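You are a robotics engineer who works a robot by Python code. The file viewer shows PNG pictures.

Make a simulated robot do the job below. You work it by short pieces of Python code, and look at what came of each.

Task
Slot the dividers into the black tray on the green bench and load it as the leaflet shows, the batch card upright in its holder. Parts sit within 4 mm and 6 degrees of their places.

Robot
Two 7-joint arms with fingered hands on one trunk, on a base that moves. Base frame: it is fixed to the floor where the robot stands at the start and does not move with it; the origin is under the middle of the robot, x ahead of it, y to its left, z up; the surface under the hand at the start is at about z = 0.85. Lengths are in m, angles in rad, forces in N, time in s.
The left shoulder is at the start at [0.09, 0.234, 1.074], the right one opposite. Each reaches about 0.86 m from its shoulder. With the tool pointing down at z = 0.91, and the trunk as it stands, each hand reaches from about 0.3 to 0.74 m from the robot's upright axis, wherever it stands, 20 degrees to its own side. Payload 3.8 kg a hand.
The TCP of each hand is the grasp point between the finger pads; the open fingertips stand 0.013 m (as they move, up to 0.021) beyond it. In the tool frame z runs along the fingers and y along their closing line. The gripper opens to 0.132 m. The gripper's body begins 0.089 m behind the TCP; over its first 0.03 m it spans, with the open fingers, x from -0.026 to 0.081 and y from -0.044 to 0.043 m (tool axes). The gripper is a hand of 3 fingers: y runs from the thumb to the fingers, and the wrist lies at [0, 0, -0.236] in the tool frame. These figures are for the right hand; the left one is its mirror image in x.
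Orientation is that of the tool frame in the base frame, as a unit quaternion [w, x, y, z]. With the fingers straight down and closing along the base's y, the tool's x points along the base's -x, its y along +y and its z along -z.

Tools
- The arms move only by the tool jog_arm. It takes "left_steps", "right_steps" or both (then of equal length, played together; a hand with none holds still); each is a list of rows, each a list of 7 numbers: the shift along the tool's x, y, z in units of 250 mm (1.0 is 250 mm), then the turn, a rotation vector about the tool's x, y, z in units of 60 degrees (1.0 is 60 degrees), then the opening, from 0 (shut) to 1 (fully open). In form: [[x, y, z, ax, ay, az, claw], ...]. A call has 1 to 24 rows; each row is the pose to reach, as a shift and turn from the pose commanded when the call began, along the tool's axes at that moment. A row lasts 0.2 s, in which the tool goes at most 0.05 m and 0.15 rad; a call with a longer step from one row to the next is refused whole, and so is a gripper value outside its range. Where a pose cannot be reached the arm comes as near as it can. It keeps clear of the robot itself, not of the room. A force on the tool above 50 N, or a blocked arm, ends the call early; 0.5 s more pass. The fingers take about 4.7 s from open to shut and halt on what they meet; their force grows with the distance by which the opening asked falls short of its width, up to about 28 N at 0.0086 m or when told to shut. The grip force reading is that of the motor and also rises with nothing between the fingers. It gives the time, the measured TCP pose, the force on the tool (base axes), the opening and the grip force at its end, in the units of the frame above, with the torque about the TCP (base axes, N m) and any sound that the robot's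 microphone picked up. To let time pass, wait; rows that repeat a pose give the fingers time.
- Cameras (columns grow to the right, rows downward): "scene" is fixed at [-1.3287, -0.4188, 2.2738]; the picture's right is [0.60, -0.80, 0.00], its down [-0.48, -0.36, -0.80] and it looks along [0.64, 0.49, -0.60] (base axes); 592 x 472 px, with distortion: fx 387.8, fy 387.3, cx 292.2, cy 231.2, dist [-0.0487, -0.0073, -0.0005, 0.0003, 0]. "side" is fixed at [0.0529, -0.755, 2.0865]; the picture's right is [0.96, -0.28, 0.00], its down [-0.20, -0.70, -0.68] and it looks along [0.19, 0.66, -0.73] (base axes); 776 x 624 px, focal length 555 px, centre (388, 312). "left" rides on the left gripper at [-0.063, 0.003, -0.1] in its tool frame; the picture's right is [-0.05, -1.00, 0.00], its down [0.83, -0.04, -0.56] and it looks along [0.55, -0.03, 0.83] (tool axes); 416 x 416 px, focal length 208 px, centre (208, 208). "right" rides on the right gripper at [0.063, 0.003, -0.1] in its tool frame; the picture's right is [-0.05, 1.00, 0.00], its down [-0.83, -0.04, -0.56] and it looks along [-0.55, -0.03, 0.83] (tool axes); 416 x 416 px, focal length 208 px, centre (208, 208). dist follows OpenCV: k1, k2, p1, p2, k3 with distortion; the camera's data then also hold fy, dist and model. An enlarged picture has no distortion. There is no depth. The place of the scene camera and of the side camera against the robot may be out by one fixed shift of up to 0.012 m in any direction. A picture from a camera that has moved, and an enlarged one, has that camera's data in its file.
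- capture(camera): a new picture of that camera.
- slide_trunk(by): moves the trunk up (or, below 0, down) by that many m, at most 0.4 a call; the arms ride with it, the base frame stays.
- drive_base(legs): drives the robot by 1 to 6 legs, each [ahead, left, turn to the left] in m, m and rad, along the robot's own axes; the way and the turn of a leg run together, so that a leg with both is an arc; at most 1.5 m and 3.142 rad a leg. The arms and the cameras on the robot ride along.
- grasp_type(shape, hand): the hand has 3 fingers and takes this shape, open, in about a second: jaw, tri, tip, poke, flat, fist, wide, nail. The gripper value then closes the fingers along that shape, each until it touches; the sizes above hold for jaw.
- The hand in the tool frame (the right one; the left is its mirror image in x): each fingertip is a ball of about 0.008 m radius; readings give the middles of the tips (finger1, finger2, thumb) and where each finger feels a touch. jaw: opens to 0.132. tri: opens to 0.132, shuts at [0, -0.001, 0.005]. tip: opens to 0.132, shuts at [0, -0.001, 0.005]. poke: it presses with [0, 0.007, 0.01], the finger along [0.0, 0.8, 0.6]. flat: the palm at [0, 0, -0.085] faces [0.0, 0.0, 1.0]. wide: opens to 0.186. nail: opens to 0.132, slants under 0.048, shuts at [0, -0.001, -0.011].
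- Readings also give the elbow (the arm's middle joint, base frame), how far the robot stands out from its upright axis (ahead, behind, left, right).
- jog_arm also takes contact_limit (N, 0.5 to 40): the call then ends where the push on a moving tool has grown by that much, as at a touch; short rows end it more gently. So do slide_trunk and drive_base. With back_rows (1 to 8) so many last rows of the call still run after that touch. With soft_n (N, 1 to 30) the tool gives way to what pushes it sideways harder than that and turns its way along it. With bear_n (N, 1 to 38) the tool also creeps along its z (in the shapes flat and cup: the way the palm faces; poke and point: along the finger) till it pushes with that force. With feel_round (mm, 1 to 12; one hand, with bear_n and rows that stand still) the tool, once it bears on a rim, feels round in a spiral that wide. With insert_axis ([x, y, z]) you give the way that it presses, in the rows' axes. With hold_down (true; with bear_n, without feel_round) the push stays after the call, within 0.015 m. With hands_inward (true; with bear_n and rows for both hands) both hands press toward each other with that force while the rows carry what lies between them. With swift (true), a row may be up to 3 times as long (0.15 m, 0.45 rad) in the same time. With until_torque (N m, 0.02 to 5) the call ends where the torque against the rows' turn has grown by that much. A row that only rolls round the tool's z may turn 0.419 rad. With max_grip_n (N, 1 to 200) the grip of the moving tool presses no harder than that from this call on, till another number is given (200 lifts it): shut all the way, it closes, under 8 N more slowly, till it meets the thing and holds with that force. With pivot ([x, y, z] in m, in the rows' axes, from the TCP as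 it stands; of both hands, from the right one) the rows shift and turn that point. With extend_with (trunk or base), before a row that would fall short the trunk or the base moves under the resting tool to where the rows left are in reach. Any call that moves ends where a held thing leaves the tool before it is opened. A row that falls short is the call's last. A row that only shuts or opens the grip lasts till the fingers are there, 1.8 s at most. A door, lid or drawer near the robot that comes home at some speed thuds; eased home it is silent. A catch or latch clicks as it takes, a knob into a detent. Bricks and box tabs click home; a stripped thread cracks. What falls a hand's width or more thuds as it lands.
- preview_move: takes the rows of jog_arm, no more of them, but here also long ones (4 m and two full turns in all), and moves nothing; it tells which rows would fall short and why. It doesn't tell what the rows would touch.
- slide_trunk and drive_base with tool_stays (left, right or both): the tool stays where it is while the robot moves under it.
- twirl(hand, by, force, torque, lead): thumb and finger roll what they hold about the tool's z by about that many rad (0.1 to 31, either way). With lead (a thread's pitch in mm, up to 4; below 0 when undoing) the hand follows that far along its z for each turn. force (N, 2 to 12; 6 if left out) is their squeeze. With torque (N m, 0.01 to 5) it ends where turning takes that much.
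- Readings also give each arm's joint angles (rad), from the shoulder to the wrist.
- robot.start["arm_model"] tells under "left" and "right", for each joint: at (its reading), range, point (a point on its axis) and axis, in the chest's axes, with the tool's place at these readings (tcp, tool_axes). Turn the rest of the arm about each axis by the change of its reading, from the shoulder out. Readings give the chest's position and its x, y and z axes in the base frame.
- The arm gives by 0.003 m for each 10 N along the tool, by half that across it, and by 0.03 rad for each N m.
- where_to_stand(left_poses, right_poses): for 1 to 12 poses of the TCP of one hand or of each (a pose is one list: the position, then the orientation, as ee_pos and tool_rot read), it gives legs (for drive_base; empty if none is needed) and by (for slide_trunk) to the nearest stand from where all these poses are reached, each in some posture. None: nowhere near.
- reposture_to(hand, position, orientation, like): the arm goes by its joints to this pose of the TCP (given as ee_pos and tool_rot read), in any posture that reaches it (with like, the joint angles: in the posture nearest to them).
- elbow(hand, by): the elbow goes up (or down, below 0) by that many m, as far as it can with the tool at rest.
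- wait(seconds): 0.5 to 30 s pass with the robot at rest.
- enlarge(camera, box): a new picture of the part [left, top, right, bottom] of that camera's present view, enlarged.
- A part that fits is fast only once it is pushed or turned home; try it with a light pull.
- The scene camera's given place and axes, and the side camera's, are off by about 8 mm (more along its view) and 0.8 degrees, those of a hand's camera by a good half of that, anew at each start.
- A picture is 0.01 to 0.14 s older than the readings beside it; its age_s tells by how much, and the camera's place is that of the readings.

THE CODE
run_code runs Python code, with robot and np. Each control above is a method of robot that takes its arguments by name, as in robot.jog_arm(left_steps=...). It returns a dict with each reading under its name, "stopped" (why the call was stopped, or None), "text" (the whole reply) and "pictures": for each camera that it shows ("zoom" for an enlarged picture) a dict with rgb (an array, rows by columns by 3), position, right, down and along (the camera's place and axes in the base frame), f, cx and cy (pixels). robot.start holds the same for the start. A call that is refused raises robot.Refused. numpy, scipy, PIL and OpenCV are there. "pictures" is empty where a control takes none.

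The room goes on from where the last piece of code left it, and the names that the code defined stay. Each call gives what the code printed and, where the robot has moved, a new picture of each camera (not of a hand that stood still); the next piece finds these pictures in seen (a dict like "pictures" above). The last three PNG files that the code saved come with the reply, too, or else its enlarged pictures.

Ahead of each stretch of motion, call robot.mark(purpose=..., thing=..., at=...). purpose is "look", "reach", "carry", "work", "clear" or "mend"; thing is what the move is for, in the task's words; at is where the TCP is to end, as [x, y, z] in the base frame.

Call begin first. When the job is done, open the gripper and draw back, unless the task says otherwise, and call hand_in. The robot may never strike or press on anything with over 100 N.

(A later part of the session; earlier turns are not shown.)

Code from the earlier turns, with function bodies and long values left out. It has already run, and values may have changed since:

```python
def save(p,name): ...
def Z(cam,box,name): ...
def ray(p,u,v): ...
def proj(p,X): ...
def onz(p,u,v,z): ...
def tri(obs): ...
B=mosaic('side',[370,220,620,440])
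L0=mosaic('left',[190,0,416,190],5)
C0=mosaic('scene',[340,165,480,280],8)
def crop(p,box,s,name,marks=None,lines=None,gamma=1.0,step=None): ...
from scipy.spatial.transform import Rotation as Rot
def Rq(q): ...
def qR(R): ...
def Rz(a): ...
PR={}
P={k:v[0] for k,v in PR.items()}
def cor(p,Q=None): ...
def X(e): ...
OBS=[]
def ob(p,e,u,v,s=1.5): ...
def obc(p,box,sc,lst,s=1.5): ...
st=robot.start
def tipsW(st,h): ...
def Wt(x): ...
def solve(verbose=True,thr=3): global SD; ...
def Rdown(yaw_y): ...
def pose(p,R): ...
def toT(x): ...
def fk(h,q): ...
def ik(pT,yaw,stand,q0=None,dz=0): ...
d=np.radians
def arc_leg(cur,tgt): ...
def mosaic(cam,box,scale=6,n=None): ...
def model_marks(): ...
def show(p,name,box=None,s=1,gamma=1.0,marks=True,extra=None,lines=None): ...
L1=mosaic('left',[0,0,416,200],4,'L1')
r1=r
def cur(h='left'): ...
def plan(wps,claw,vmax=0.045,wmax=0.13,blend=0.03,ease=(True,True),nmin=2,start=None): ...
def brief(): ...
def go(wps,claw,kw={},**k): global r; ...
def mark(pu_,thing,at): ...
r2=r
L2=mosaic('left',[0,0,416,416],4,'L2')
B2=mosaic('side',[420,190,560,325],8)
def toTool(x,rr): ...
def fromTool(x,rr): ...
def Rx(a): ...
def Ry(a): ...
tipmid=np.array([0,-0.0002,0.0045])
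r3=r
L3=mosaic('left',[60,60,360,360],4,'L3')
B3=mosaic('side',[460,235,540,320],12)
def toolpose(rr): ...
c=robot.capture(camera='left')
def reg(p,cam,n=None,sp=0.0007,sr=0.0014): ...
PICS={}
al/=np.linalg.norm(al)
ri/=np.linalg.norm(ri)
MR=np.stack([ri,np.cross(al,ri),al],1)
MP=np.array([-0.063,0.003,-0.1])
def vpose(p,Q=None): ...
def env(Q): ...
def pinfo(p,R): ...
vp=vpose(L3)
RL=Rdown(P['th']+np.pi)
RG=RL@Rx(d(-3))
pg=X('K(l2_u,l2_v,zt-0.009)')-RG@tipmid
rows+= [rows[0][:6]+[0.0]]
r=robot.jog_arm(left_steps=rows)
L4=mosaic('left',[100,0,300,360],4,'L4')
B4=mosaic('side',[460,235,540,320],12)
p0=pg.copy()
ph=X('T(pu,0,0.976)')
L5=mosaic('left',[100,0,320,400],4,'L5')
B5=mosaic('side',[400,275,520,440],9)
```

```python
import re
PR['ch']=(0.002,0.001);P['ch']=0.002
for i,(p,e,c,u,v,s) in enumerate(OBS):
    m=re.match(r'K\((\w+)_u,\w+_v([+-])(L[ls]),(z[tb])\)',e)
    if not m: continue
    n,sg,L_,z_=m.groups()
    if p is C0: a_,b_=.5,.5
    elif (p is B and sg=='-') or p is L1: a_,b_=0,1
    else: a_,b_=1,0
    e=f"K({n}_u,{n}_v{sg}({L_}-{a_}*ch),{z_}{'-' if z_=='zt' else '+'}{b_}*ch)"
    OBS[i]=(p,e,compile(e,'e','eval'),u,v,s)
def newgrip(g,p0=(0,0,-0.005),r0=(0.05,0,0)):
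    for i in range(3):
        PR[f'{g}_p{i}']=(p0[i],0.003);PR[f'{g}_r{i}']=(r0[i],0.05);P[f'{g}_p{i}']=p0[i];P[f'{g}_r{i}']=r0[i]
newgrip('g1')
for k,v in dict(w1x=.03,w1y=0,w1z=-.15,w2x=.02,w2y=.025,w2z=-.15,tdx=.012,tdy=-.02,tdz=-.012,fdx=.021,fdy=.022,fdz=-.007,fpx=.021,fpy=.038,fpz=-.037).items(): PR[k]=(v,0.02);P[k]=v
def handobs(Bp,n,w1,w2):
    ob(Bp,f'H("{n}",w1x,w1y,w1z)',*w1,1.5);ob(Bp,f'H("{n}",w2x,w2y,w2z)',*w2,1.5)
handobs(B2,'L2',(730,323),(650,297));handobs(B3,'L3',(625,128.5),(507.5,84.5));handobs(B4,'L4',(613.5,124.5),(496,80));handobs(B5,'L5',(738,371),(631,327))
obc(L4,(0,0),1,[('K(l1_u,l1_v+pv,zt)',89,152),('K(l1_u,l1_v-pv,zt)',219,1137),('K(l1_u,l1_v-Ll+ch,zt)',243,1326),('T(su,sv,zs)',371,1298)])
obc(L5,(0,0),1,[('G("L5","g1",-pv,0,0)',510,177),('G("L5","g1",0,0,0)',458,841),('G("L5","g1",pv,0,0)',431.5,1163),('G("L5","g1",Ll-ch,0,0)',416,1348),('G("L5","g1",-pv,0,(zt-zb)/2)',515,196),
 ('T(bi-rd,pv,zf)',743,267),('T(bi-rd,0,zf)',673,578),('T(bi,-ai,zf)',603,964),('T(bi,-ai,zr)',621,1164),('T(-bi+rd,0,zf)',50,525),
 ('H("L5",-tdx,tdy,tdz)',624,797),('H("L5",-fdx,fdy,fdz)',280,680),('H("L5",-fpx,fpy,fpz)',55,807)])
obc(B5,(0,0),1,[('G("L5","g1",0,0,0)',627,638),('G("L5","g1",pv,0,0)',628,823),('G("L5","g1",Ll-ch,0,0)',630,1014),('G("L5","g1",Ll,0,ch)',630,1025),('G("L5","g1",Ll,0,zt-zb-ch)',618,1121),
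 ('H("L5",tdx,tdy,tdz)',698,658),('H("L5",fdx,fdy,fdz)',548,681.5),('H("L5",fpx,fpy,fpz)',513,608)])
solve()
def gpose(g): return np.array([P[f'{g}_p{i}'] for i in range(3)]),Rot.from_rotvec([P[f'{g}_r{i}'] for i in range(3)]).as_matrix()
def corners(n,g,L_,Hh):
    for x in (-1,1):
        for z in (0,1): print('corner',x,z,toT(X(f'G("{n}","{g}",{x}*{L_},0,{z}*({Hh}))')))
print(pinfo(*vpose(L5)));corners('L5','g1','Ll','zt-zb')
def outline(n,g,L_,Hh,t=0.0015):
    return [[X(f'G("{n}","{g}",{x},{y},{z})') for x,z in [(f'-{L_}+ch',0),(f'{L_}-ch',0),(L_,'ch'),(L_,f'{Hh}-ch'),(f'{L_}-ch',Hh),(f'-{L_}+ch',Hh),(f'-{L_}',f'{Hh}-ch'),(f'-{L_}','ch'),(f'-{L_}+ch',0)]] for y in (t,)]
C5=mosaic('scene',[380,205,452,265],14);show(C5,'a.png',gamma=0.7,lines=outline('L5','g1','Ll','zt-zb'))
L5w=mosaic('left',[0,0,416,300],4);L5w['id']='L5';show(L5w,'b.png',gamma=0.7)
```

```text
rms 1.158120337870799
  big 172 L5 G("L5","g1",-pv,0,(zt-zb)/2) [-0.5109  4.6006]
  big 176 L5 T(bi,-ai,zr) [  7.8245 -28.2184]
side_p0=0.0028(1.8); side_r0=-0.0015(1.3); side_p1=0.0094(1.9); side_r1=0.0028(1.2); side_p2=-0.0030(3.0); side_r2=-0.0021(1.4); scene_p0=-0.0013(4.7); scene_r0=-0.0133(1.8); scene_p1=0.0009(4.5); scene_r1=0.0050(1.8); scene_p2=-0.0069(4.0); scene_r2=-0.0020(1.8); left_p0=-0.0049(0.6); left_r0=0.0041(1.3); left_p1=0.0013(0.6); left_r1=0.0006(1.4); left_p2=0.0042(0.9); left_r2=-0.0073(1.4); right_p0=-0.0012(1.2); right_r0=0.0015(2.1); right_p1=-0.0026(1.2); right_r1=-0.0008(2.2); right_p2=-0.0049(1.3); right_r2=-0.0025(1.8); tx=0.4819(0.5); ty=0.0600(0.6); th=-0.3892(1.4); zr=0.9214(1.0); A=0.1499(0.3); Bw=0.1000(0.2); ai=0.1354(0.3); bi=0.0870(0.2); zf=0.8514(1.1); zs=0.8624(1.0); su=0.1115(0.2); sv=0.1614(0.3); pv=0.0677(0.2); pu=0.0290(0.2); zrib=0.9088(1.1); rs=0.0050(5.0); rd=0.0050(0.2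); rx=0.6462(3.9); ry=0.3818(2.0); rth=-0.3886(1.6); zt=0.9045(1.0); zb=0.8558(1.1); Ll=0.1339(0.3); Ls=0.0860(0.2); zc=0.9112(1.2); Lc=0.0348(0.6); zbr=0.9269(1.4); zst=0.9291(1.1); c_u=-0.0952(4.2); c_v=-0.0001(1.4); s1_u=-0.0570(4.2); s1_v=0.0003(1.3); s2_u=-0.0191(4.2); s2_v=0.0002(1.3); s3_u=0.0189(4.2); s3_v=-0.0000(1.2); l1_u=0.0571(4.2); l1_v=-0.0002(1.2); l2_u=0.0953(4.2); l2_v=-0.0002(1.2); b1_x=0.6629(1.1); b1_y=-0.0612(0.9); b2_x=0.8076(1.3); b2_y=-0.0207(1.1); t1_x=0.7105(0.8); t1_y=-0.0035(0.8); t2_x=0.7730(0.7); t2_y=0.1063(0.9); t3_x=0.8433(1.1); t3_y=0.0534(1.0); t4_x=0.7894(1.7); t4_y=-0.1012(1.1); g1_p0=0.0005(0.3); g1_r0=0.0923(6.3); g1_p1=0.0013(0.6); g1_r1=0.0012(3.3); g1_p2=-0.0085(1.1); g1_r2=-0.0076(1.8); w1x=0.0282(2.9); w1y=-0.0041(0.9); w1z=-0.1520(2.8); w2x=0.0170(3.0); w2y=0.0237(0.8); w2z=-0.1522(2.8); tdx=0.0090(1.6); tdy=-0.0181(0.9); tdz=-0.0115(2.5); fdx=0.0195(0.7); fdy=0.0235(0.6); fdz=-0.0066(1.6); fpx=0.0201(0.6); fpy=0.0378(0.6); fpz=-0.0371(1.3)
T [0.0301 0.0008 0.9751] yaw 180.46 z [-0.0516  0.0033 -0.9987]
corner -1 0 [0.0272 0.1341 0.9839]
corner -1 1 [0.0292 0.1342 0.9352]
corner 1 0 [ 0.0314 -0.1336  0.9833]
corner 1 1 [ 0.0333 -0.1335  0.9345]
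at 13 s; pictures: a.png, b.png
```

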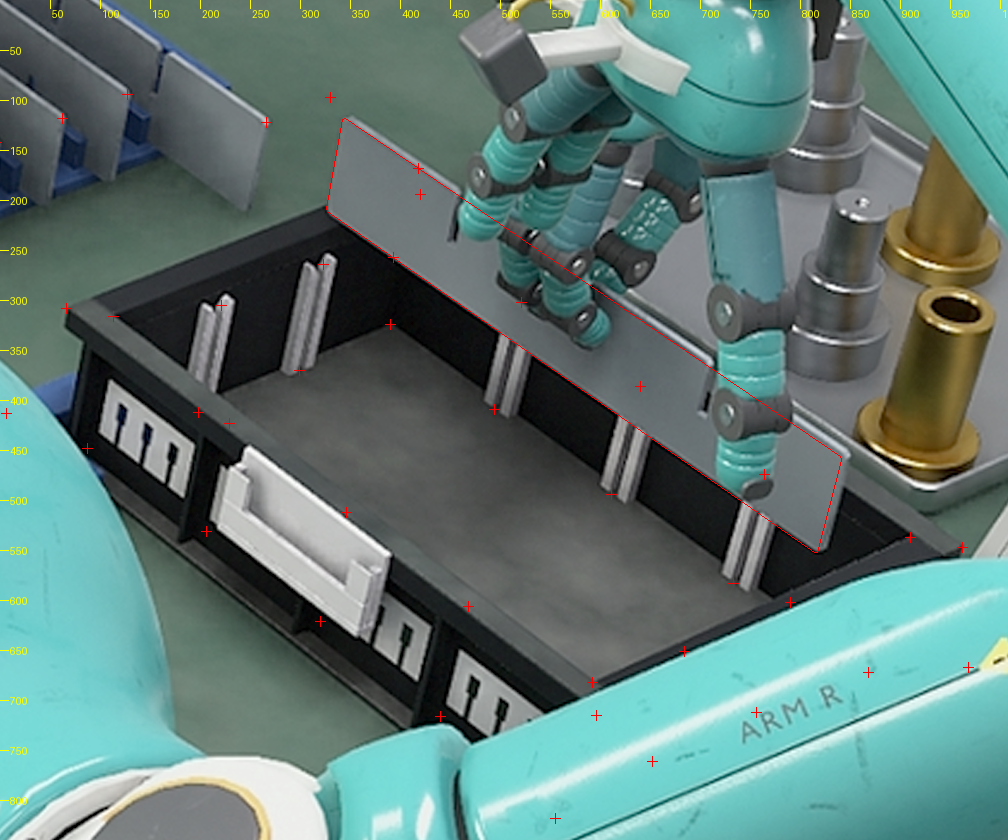

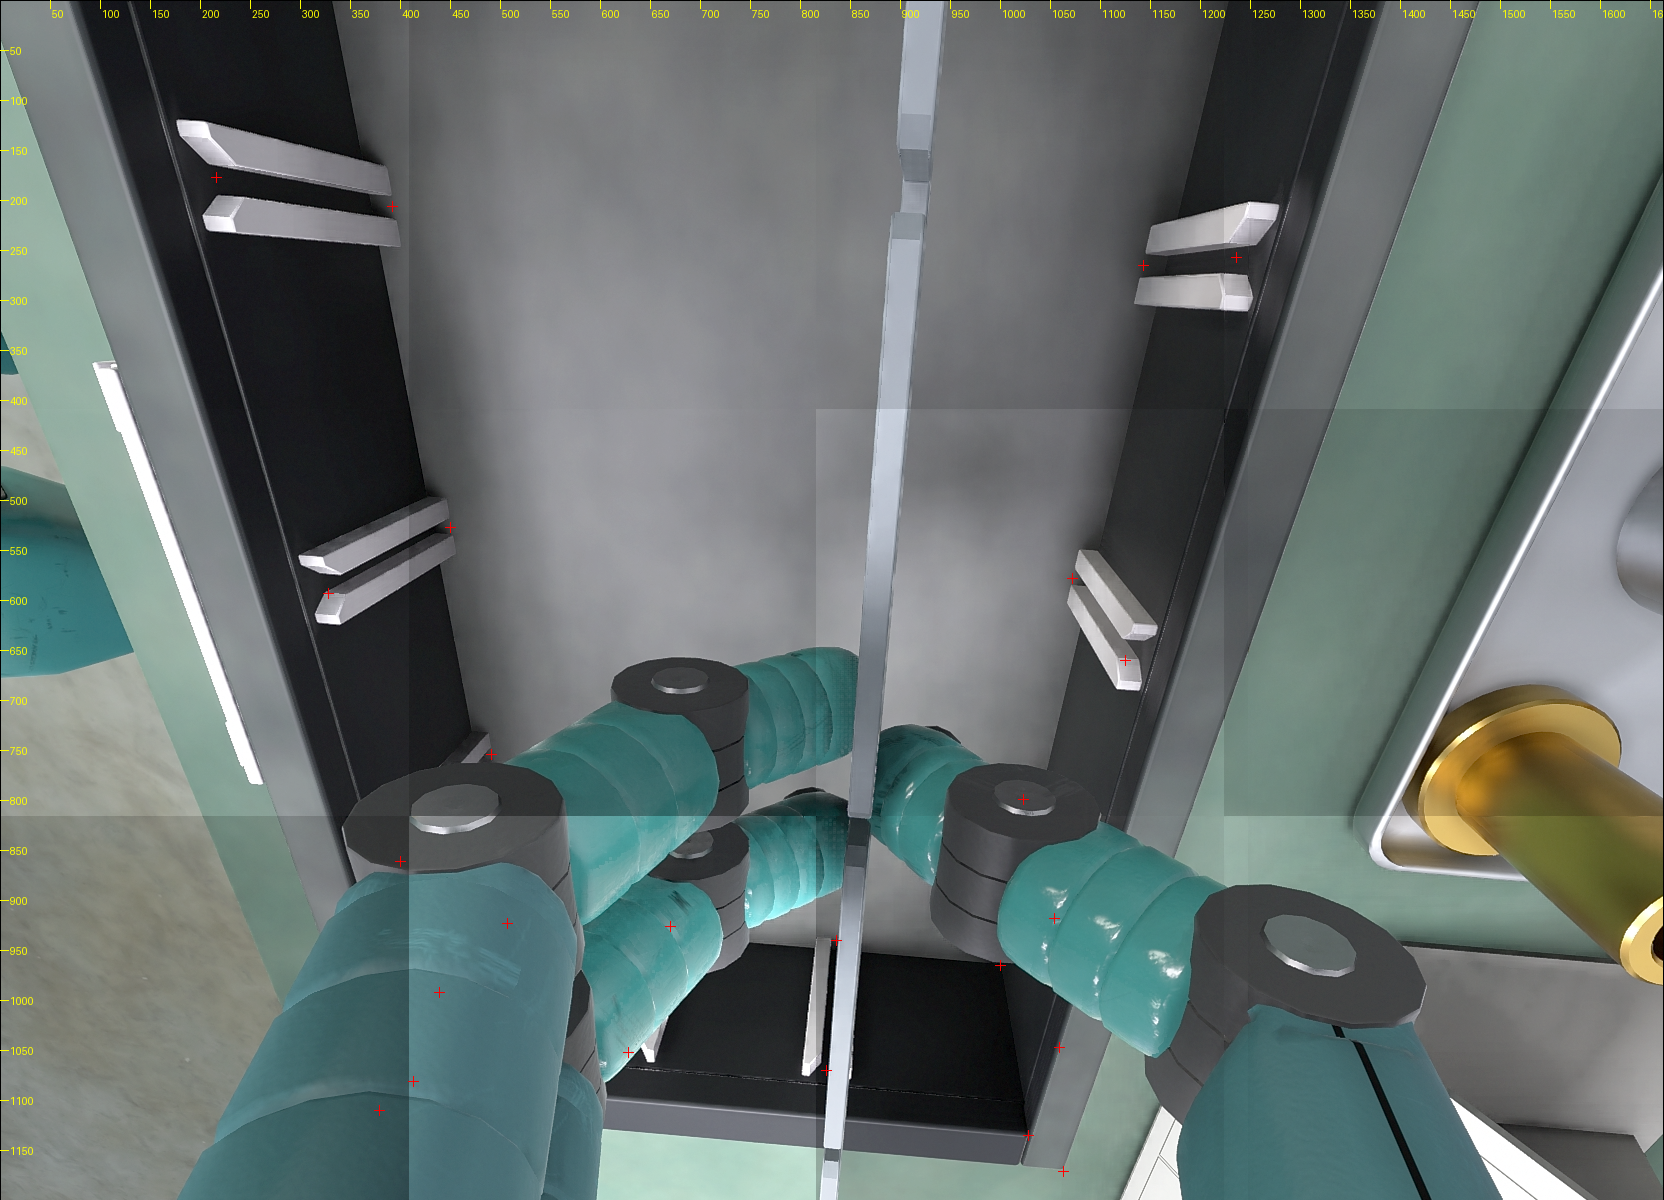

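```python
OBS.pop(176);OBS.pop(172)
ob(L5,'T(bi,-A,zr)',621,1164);ob(L5w,'T(-bi+rd,pv,zf)',394,206);ob(L5w,'T(Bw,-A,zr)',1064,1169)
solve(False)
def place_pose(g,top,Robj):
    gp,gR=gpose(g);R=Robj@gR.T;return top-R@gp,R
RL=Rdown(P['th']+np.pi)
vp=vpose(L5);print(pinfo(*vp))
pf,Rf=place_pose('g1',X('T(pu,0,zf+zt-zb)'),RL);print('final',pinfo(pf,Rf))
mark('carry','long divider',pf)
pa=np.array([pf[0],pf[1],vp[0][2]-0.004])
go([(pa,Rf),(pf-[0,0,0.001],Rf)],0.0,kw=dict(contact_limit=4.0),vmax=0.005,wmax=0.03,blend=0.002,start=vp,ease=(False,True))
L6=mosaic('left',[0,0,416,400],3,'L6');show(L6,'a.png',gamma=0.7)
B6=mosaic('side',[400,300,520,440],9);show(B6,'b.png',gamma=0.7)
C6=mosaic('scene',[380,205,452,265],14);show(C6,'c.png',gamma=0.7)
```

```text
rms 0.5369670994220324
T [0.0299 0.0004 0.9756] yaw 180.41 z [-0.0514  0.0034 -0.9987]
final T [0.0295 0.0006 0.8923] yaw 179.55 z [-0.0903  0.0055 -0.9959]
19 rows
t 17.9 stop stopped in row 19 (left hand): the force on the tool changed by as much as was asked; the commanded pose now lies on the row's line, as far along as the tool got | T [0.0279 0.0004 0.892 ] yaw 179.41 z [-0.0898  0.003  -0.996 ] | F [ 0.2988 -0.2018  1.2   ] M [0.01, -0.03, 0.01] open 0.0 grip 27.9
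  tips [[-0.0125, 0.0055, 0.0043], [0.0112, 0.0059, 0.0045], [-0.0002, -0.007, 0.0026]] q [1.852, 1.203, -1.112, 1.888, -1.372, 1.681, 1.388] chest [0.0573, 0.1696, 1.0645]
  > left joints allow a turn about the tool's z of: [4.363, -1.571]
  > stopped in row 19 (left hand): the force on the tool changed by as much as was asked; the commanded pose now lies on the row's line, as far along as the tool got
at 18 s; pictures: scene, left, side, a.png, b.png, c.png
```

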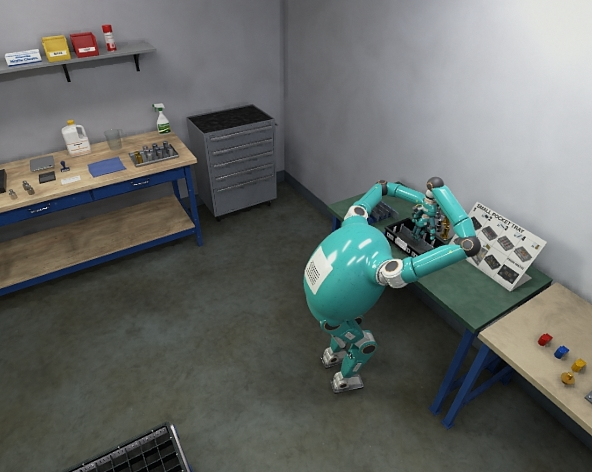

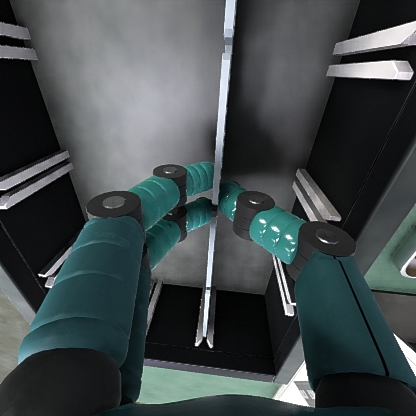

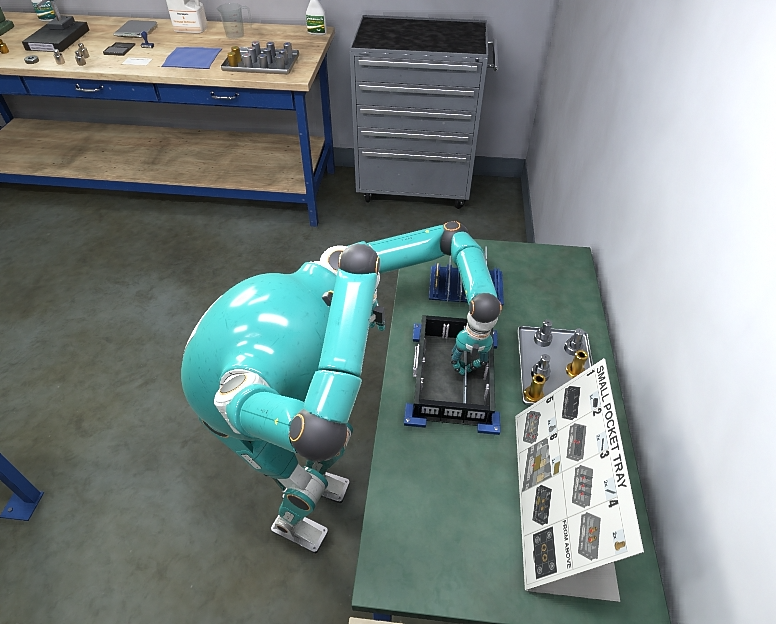

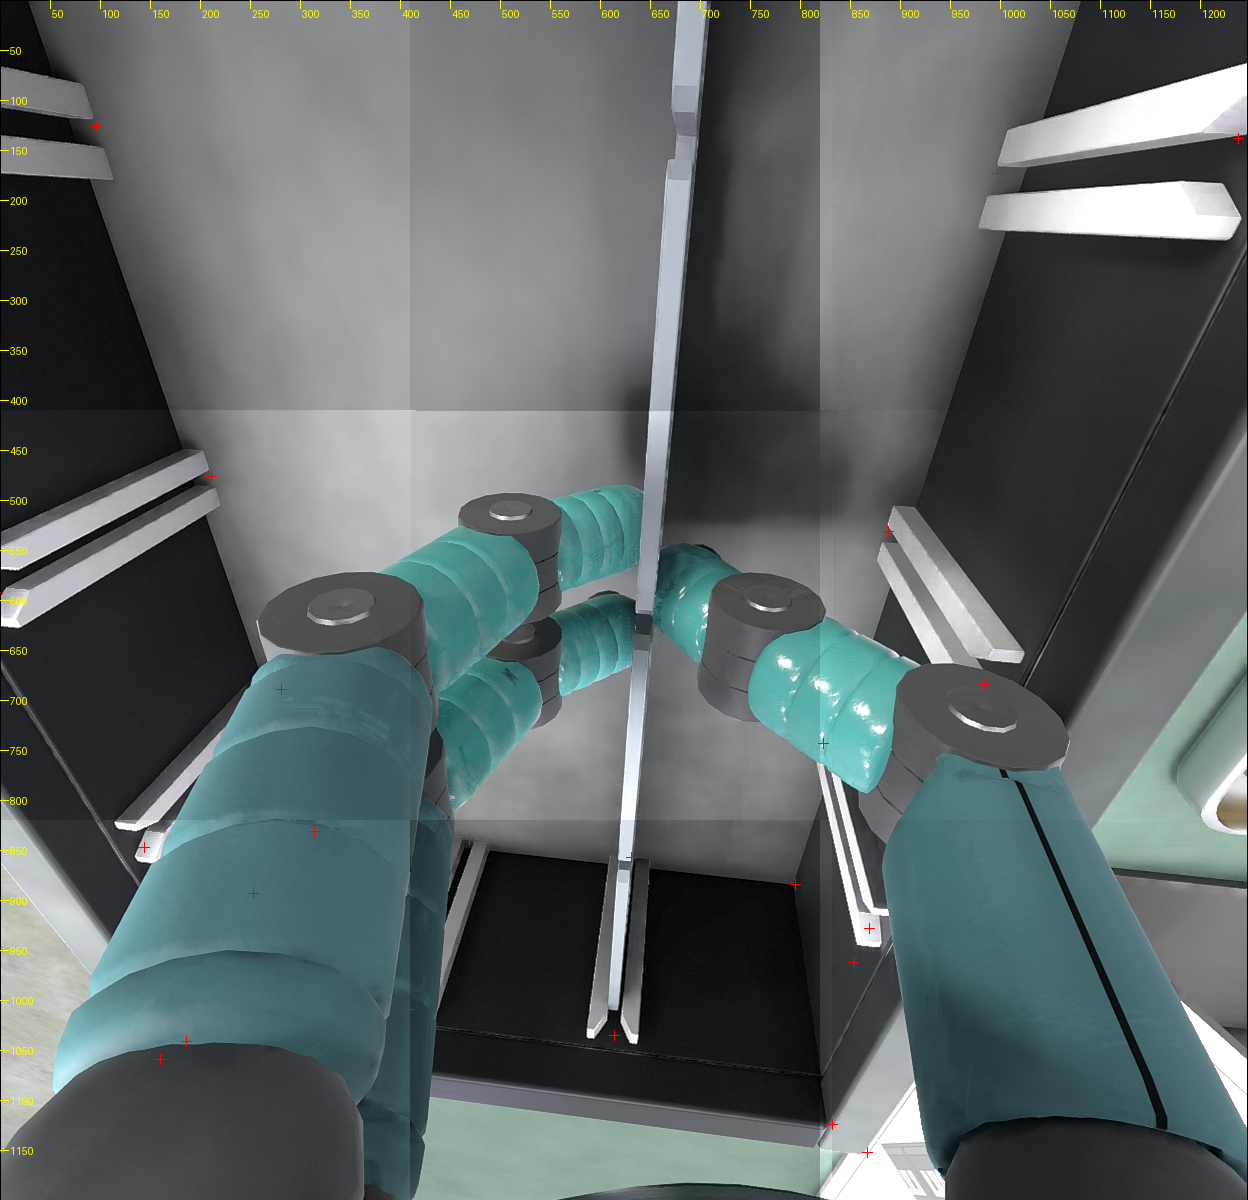

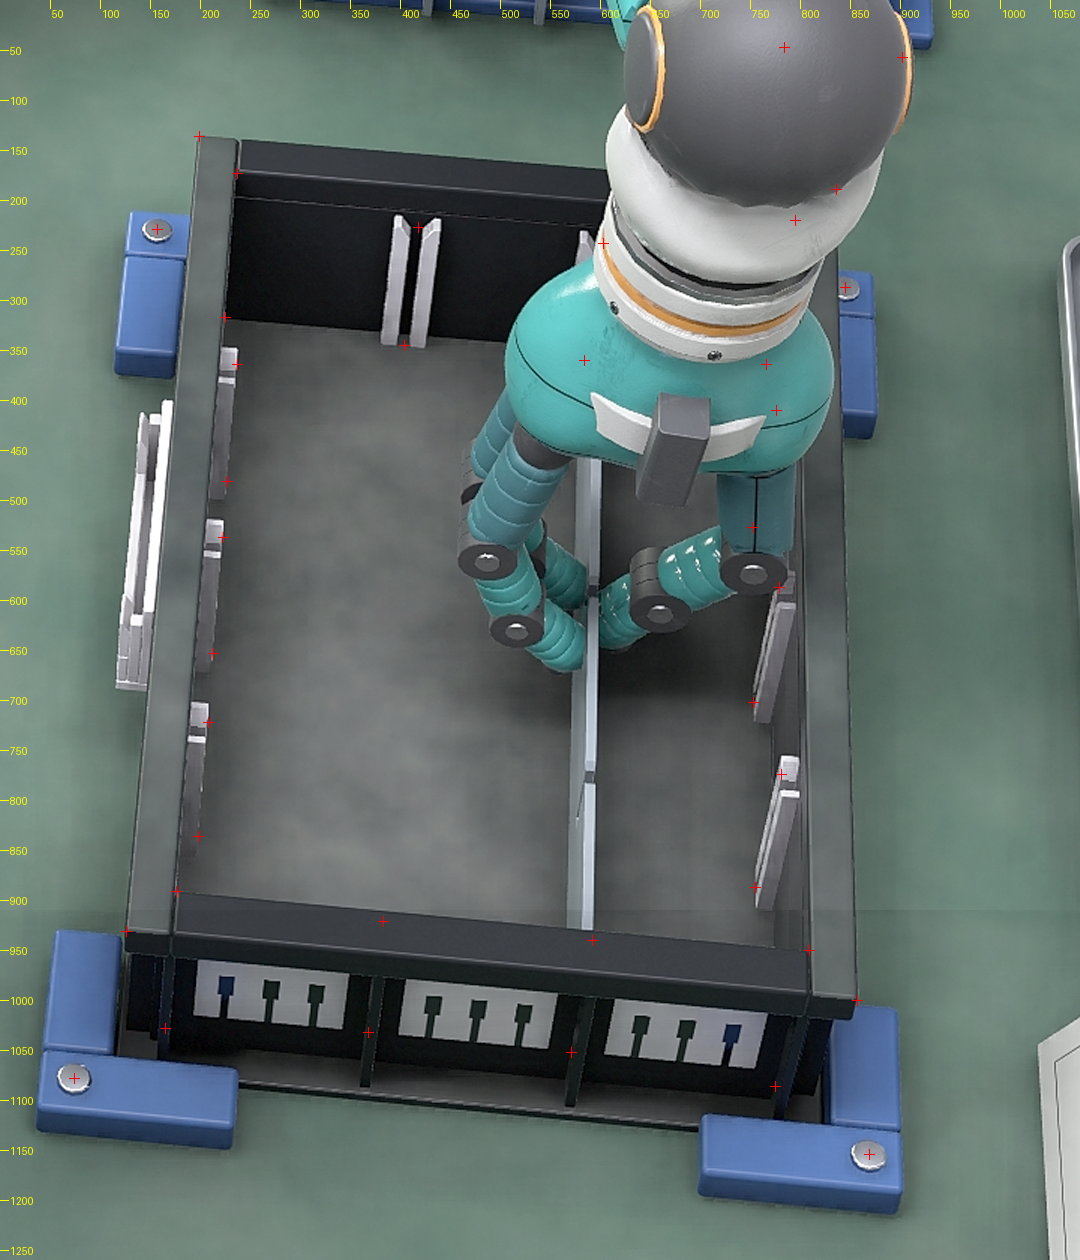

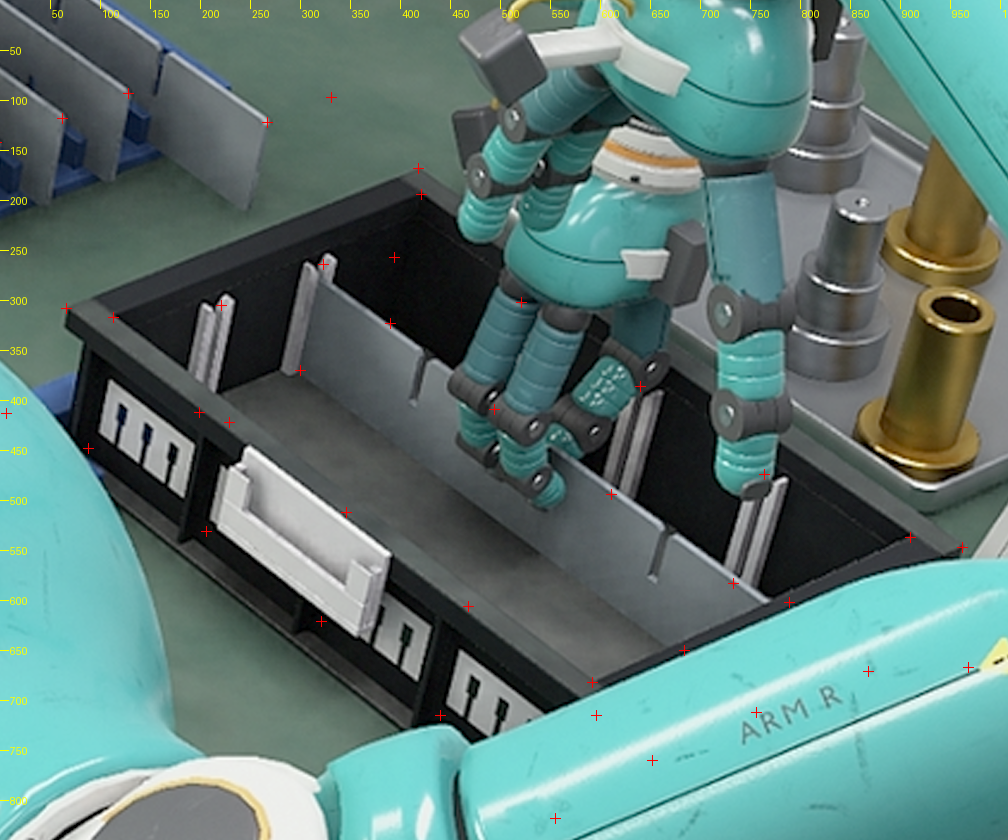

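```python
obc(L6,(0,0),1,[('T(-bi+rd,pv,zf)',98,132),('T(-bi+rd,0,zf)',211,477),('T(bi-rd,pv,zf)',993,181),('T(bi-rd,0,zf)',885,533),('T(bi,-ai,zf)',795,885),('T(bi,-A,zr)',818,1146),('T(pu,-ai+rd,zf)',630,857),('T(pu,-ai+rd/2,zrib)',612,1036)])
handobs(B6,'L6',(714,355.5),(614,307.5))
solve(False)
vp=vpose(L6);print(pinfo(*vp));corners('L6','g1','Ll','zt-zb')
OP=0.0098/0.132
RL=Rdown(P['th']+np.pi)
RG=RL@Rot.from_rotvec([0.085,0,-0.006]).as_matrix().T
pg=X('K(l1_u,l1_v,zt-0.010)')-RG@tipmid
mark('clear','long divider',vp[0]+[0,0,0.06])
r=robot.jog_arm(left_steps=[[0,0,0,0,0,0,OP]]);brief()
mark('reach','long divider',pg)
go([([vp[0][0],vp[0][1],0.965],vp[1]),([pg[0],pg[1],0.965],RG),(pg+[0,0,0.028],RG)],OP,vmax=0.04,blend=0.04,start=vp)
def rackmarks(): return [X(f'K({n}_u,{n}_v+{k}*pv,zt)') for n in ['l1'] for k in (-1,0,1)]
L7=mosaic('left',[0,0,330,400],3.5,'L7');show(L7,'a.png',gamma=0.7,extra=rackmarks())
B7=mosaic('side',[400,230,530,440],7);show(B7,'b.png',gamma=0.7)
```

```text
rms 0.5388625887792874
T [0.0287 0.0003 0.8928] yaw 179.41 z [-0.0888  0.0027 -0.996 ]
corner -1 0 [0.0287 0.1337 0.9008]
corner -1 1 [0.0288 0.1336 0.8518]
corner 1 0 [ 0.0281 -0.1342  0.9015]
corner 1 1 [ 0.0282 -0.1343  0.8524]
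t 19.2 stop None | T [0.0278 0.0007 0.8917] yaw 179.42 z [-0.0898  0.0029 -0.996 ] | F [ 0.3534 -0.0713  0.4   ] M [-0.03, 0.02, -0.01] open 0.0091 grip 0.1
  tips [[-0.0119, 0.0132, 0.0054], [0.0121, 0.0121, 0.0043], [0.0007, -0.0132, 0.0039]] q [1.85, 1.203, -1.112, 1.888, -1.372, 1.681, 1.388] chest [0.0573, 0.1695, 1.0645]
  > left joints allow a turn about the tool's z of: [4.363, -1.571]
14 rows
t 22.4 stop None | T [0.0872 0.3628 0.9252] yaw 179.41 z [-0.0909  0.0013 -0.9959] | F [-0.5719 -0.4505 -0.2   ] M [-0.02, 0.01, 0.0] open 0.0095 grip 0.1
  tips [[-0.0119, 0.0132, 0.0054], [0.0116, 0.0132, 0.0057], [0.0003, -0.0136, 0.0039]] q [1.522, 1.89, -1.037, 1.508, -1.267, 1.663, 0.323] chest [0.0573, 0.1696, 1.0645]
  > left joints allow a turn about the tool's z of: [3.316, -2.618]
at 22 s; pictures: scene, left, side, a.png, b.png
```

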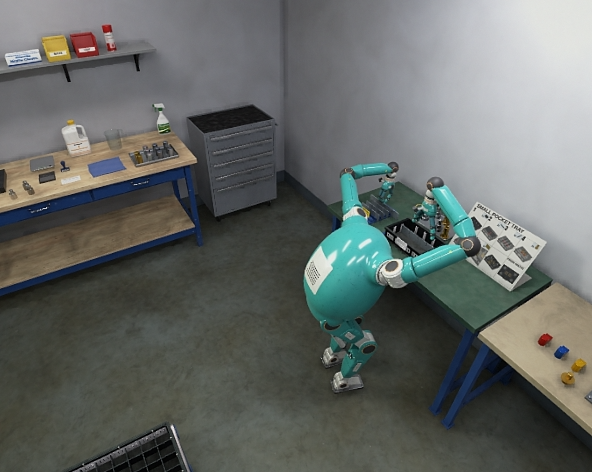

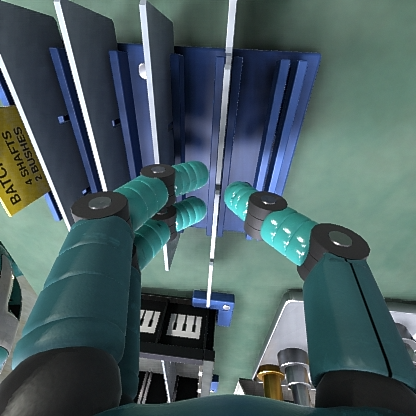

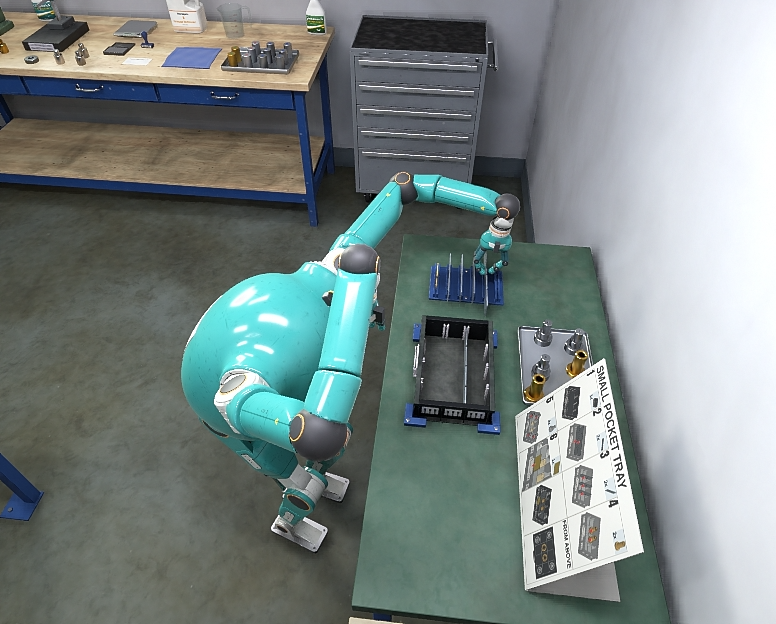

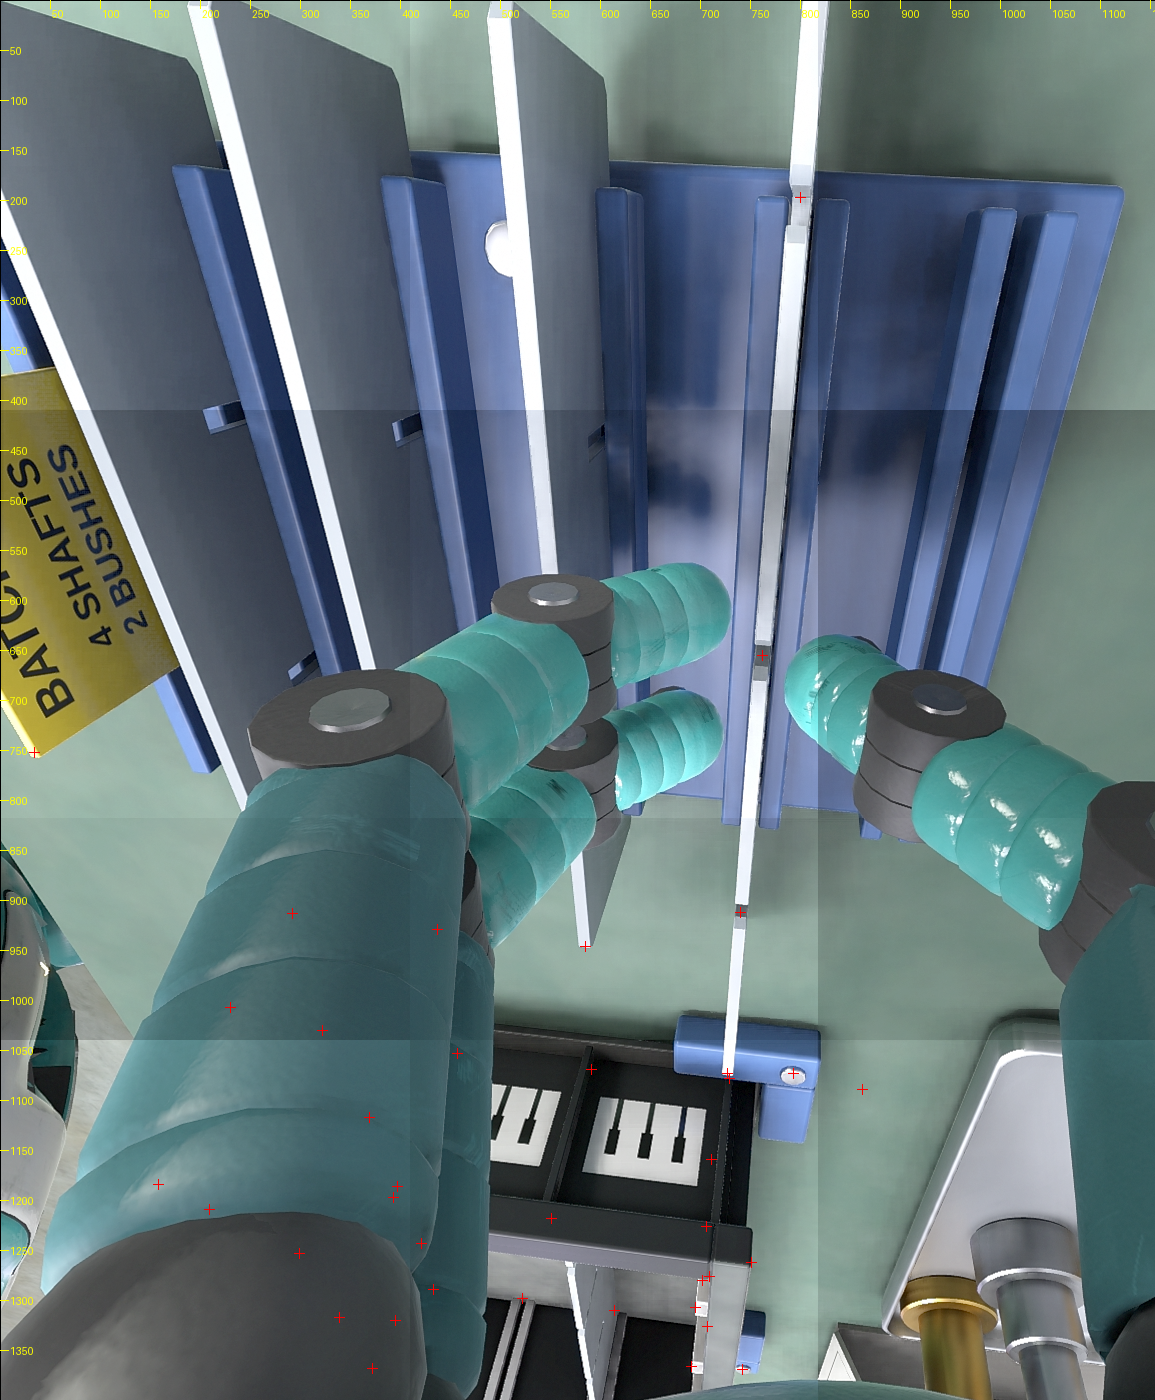

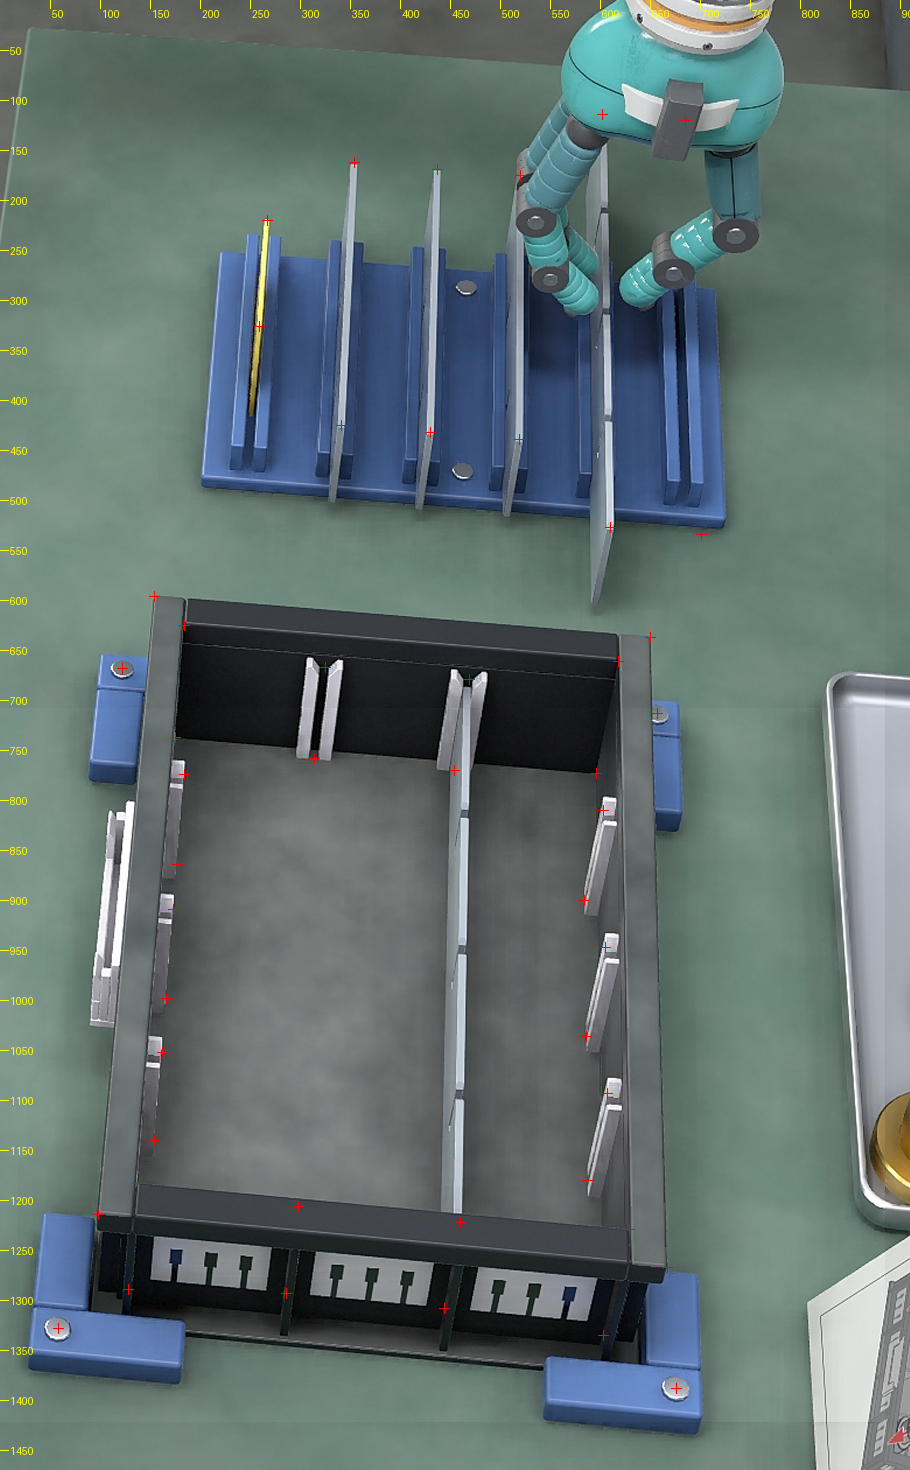

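```python
obc(L7,(0,0),1,[('K(l1_u,l1_v+pv,zt)',799,204),('K(l1_u,l1_v,zt)',761.5,661),('K(l1_u,l1_v-pv,zt)',740.5,917),('K(l1_u,l1_v-Ll+ch,zt)',728,1076),('K(s3_u,s3_v-Ls+ch,zt)',585,946),('K(s3_u,s3_v+Ls-ch,zt)',500,18),('K(s2_u,s2_v+Ls-ch,zt)',198,4),('T(su,sv,zs)',793,1076),('K(c_u,c_v-Lc,zc)',37,757)])
handobs(B7,'L7',(707,46),(639,19))
solve(False)
vp=vpose(L7);print('vision',pinfo(*vp));cmd=(pg+[0,0,0.028],RG);print('cmd',pinfo(*cmd))
def mix(a,b,f): return a[0]+(b[0]-a[0])*f, a[1]@Rot.from_rotvec(Rot.from_matrix(a[1].T@b[1]).as_rotvec()*f).as_matrix()
pg=X('K(l1_u,l1_v,zt-0.010)')-RG@tipmid
def grab(pg,RG,start,op,vmax=0.012):
    global r
    rows=plan([(pg,RG)],op,vmax=vmax,start=start)
    rows.append(rows[-1][:6]+[0.0])
    r=robot.jog_arm(left_steps=rows);brief()
mark('reach','long divider',pg);print('aim',pinfo(pg,RG))
grab(pg,RG,mix(cmd,vp,0.3),OP)
L8=mosaic('left',[100,0,300,360],4,'L8');show(L8,'a.png',gamma=0.7,extra=rackmarks())
```

```text
rms 0.5416753290627965
vision T [0.0869 0.3632 0.925 ] yaw 179.43 z [-0.0908  0.0007 -0.9959]
cmd T [0.0872 0.3601 0.927 ] yaw 179.66 z [-0.0849  0.0003 -0.9964]
aim T [0.0872 0.36   0.8992] yaw 179.66 z [-0.0849  0.0003 -0.9964]
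t 24.5 stop None | T [0.0866 0.3598 0.8991] yaw 179.42 z [-0.0898  0.0029 -0.996 ] | F [-0.7902 -0.9724  0.1   ] M [0.02, -0.02, -0.01] open 0.0001 grip 28.3
  tips [[-0.0127, 0.0075, 0.0048], [0.0128, 0.0066, 0.0054], [0.0002, -0.0067, 0.0036]] q [1.477, 1.883, -1.061, 1.534, -1.265, 1.587, 0.332] chest [0.0574, 0.1695, 1.0645]
  > left joints allow a turn about the tool's z of: [3.316, -2.618]
at 24 s; pictures: scene, left, side, a.png
```

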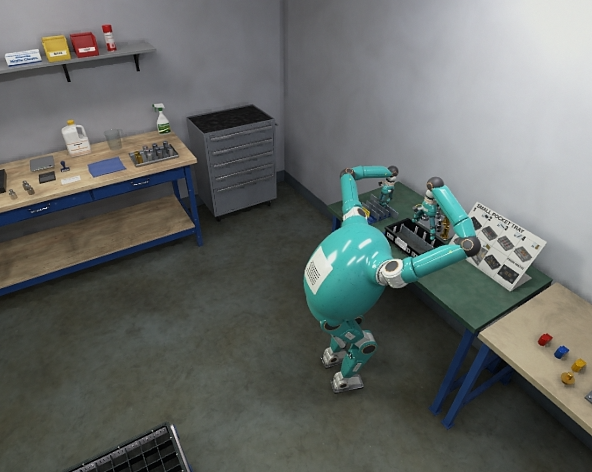

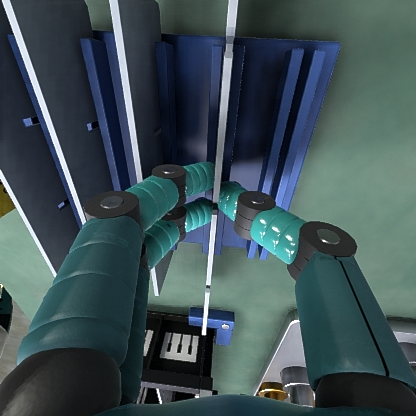

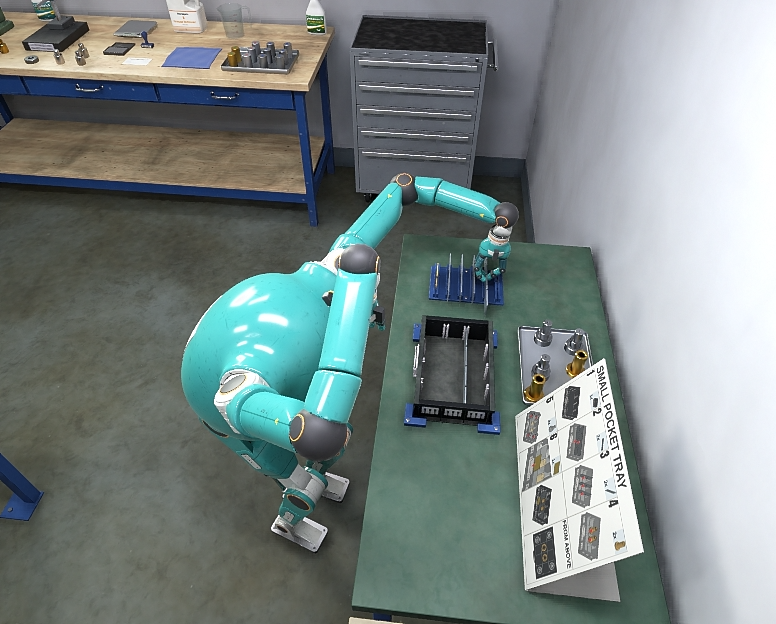

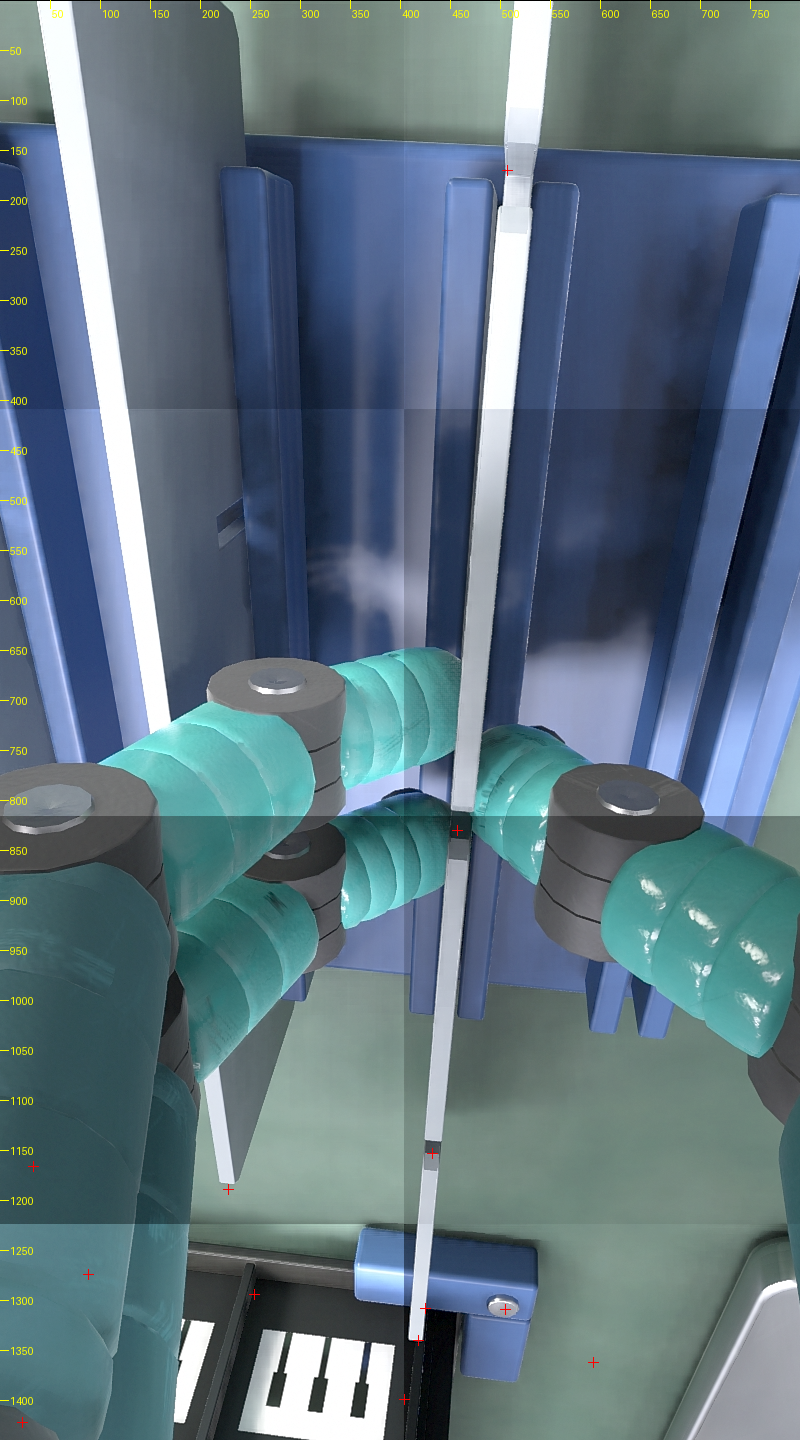

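```python
mark('carry','long divider',X('T(-pu,0,0.893)'))
ph=X('T(-pu,0,0.976)')
go([(pg+[0,0,0.093],RG),(ph+[0,0,0.012],RG),(ph,RG)],0.0,vmax=0.03,blend=0.035,start=(pg,RG))
cmd=(ph,RG)
L9=mosaic('left',[80,0,320,360],4,'L9');show(L9,'a.png',gamma=0.7)
B9=mosaic('side',[400,290,520,440],9);show(B9,'b.png',gamma=0.7)
```

```text
18 rows
t 28.6 stop None | T [-0.0288 -0.0008  0.9741] yaw 179.51 z [-0.0865  0.0006 -0.9963] | F [ 0.7948  0.4339 -0.4   ] M [-0.02, 0.01, -0.02] open 0.0005 grip 27.8
  tips [[-0.0127, 0.0075, 0.0048], [0.0121, 0.0065, 0.0049], [0.0002, -0.0067, 0.0036]] q [1.976, 1.232, -0.997, 2.019, -1.185, 1.803, 1.578] chest [0.0568, 0.1709, 1.0662]
  > left joints allow a turn about the tool's z of: [4.538, -1.396]
at 29 s; pictures: scene, left, side, a.png, b.png
```

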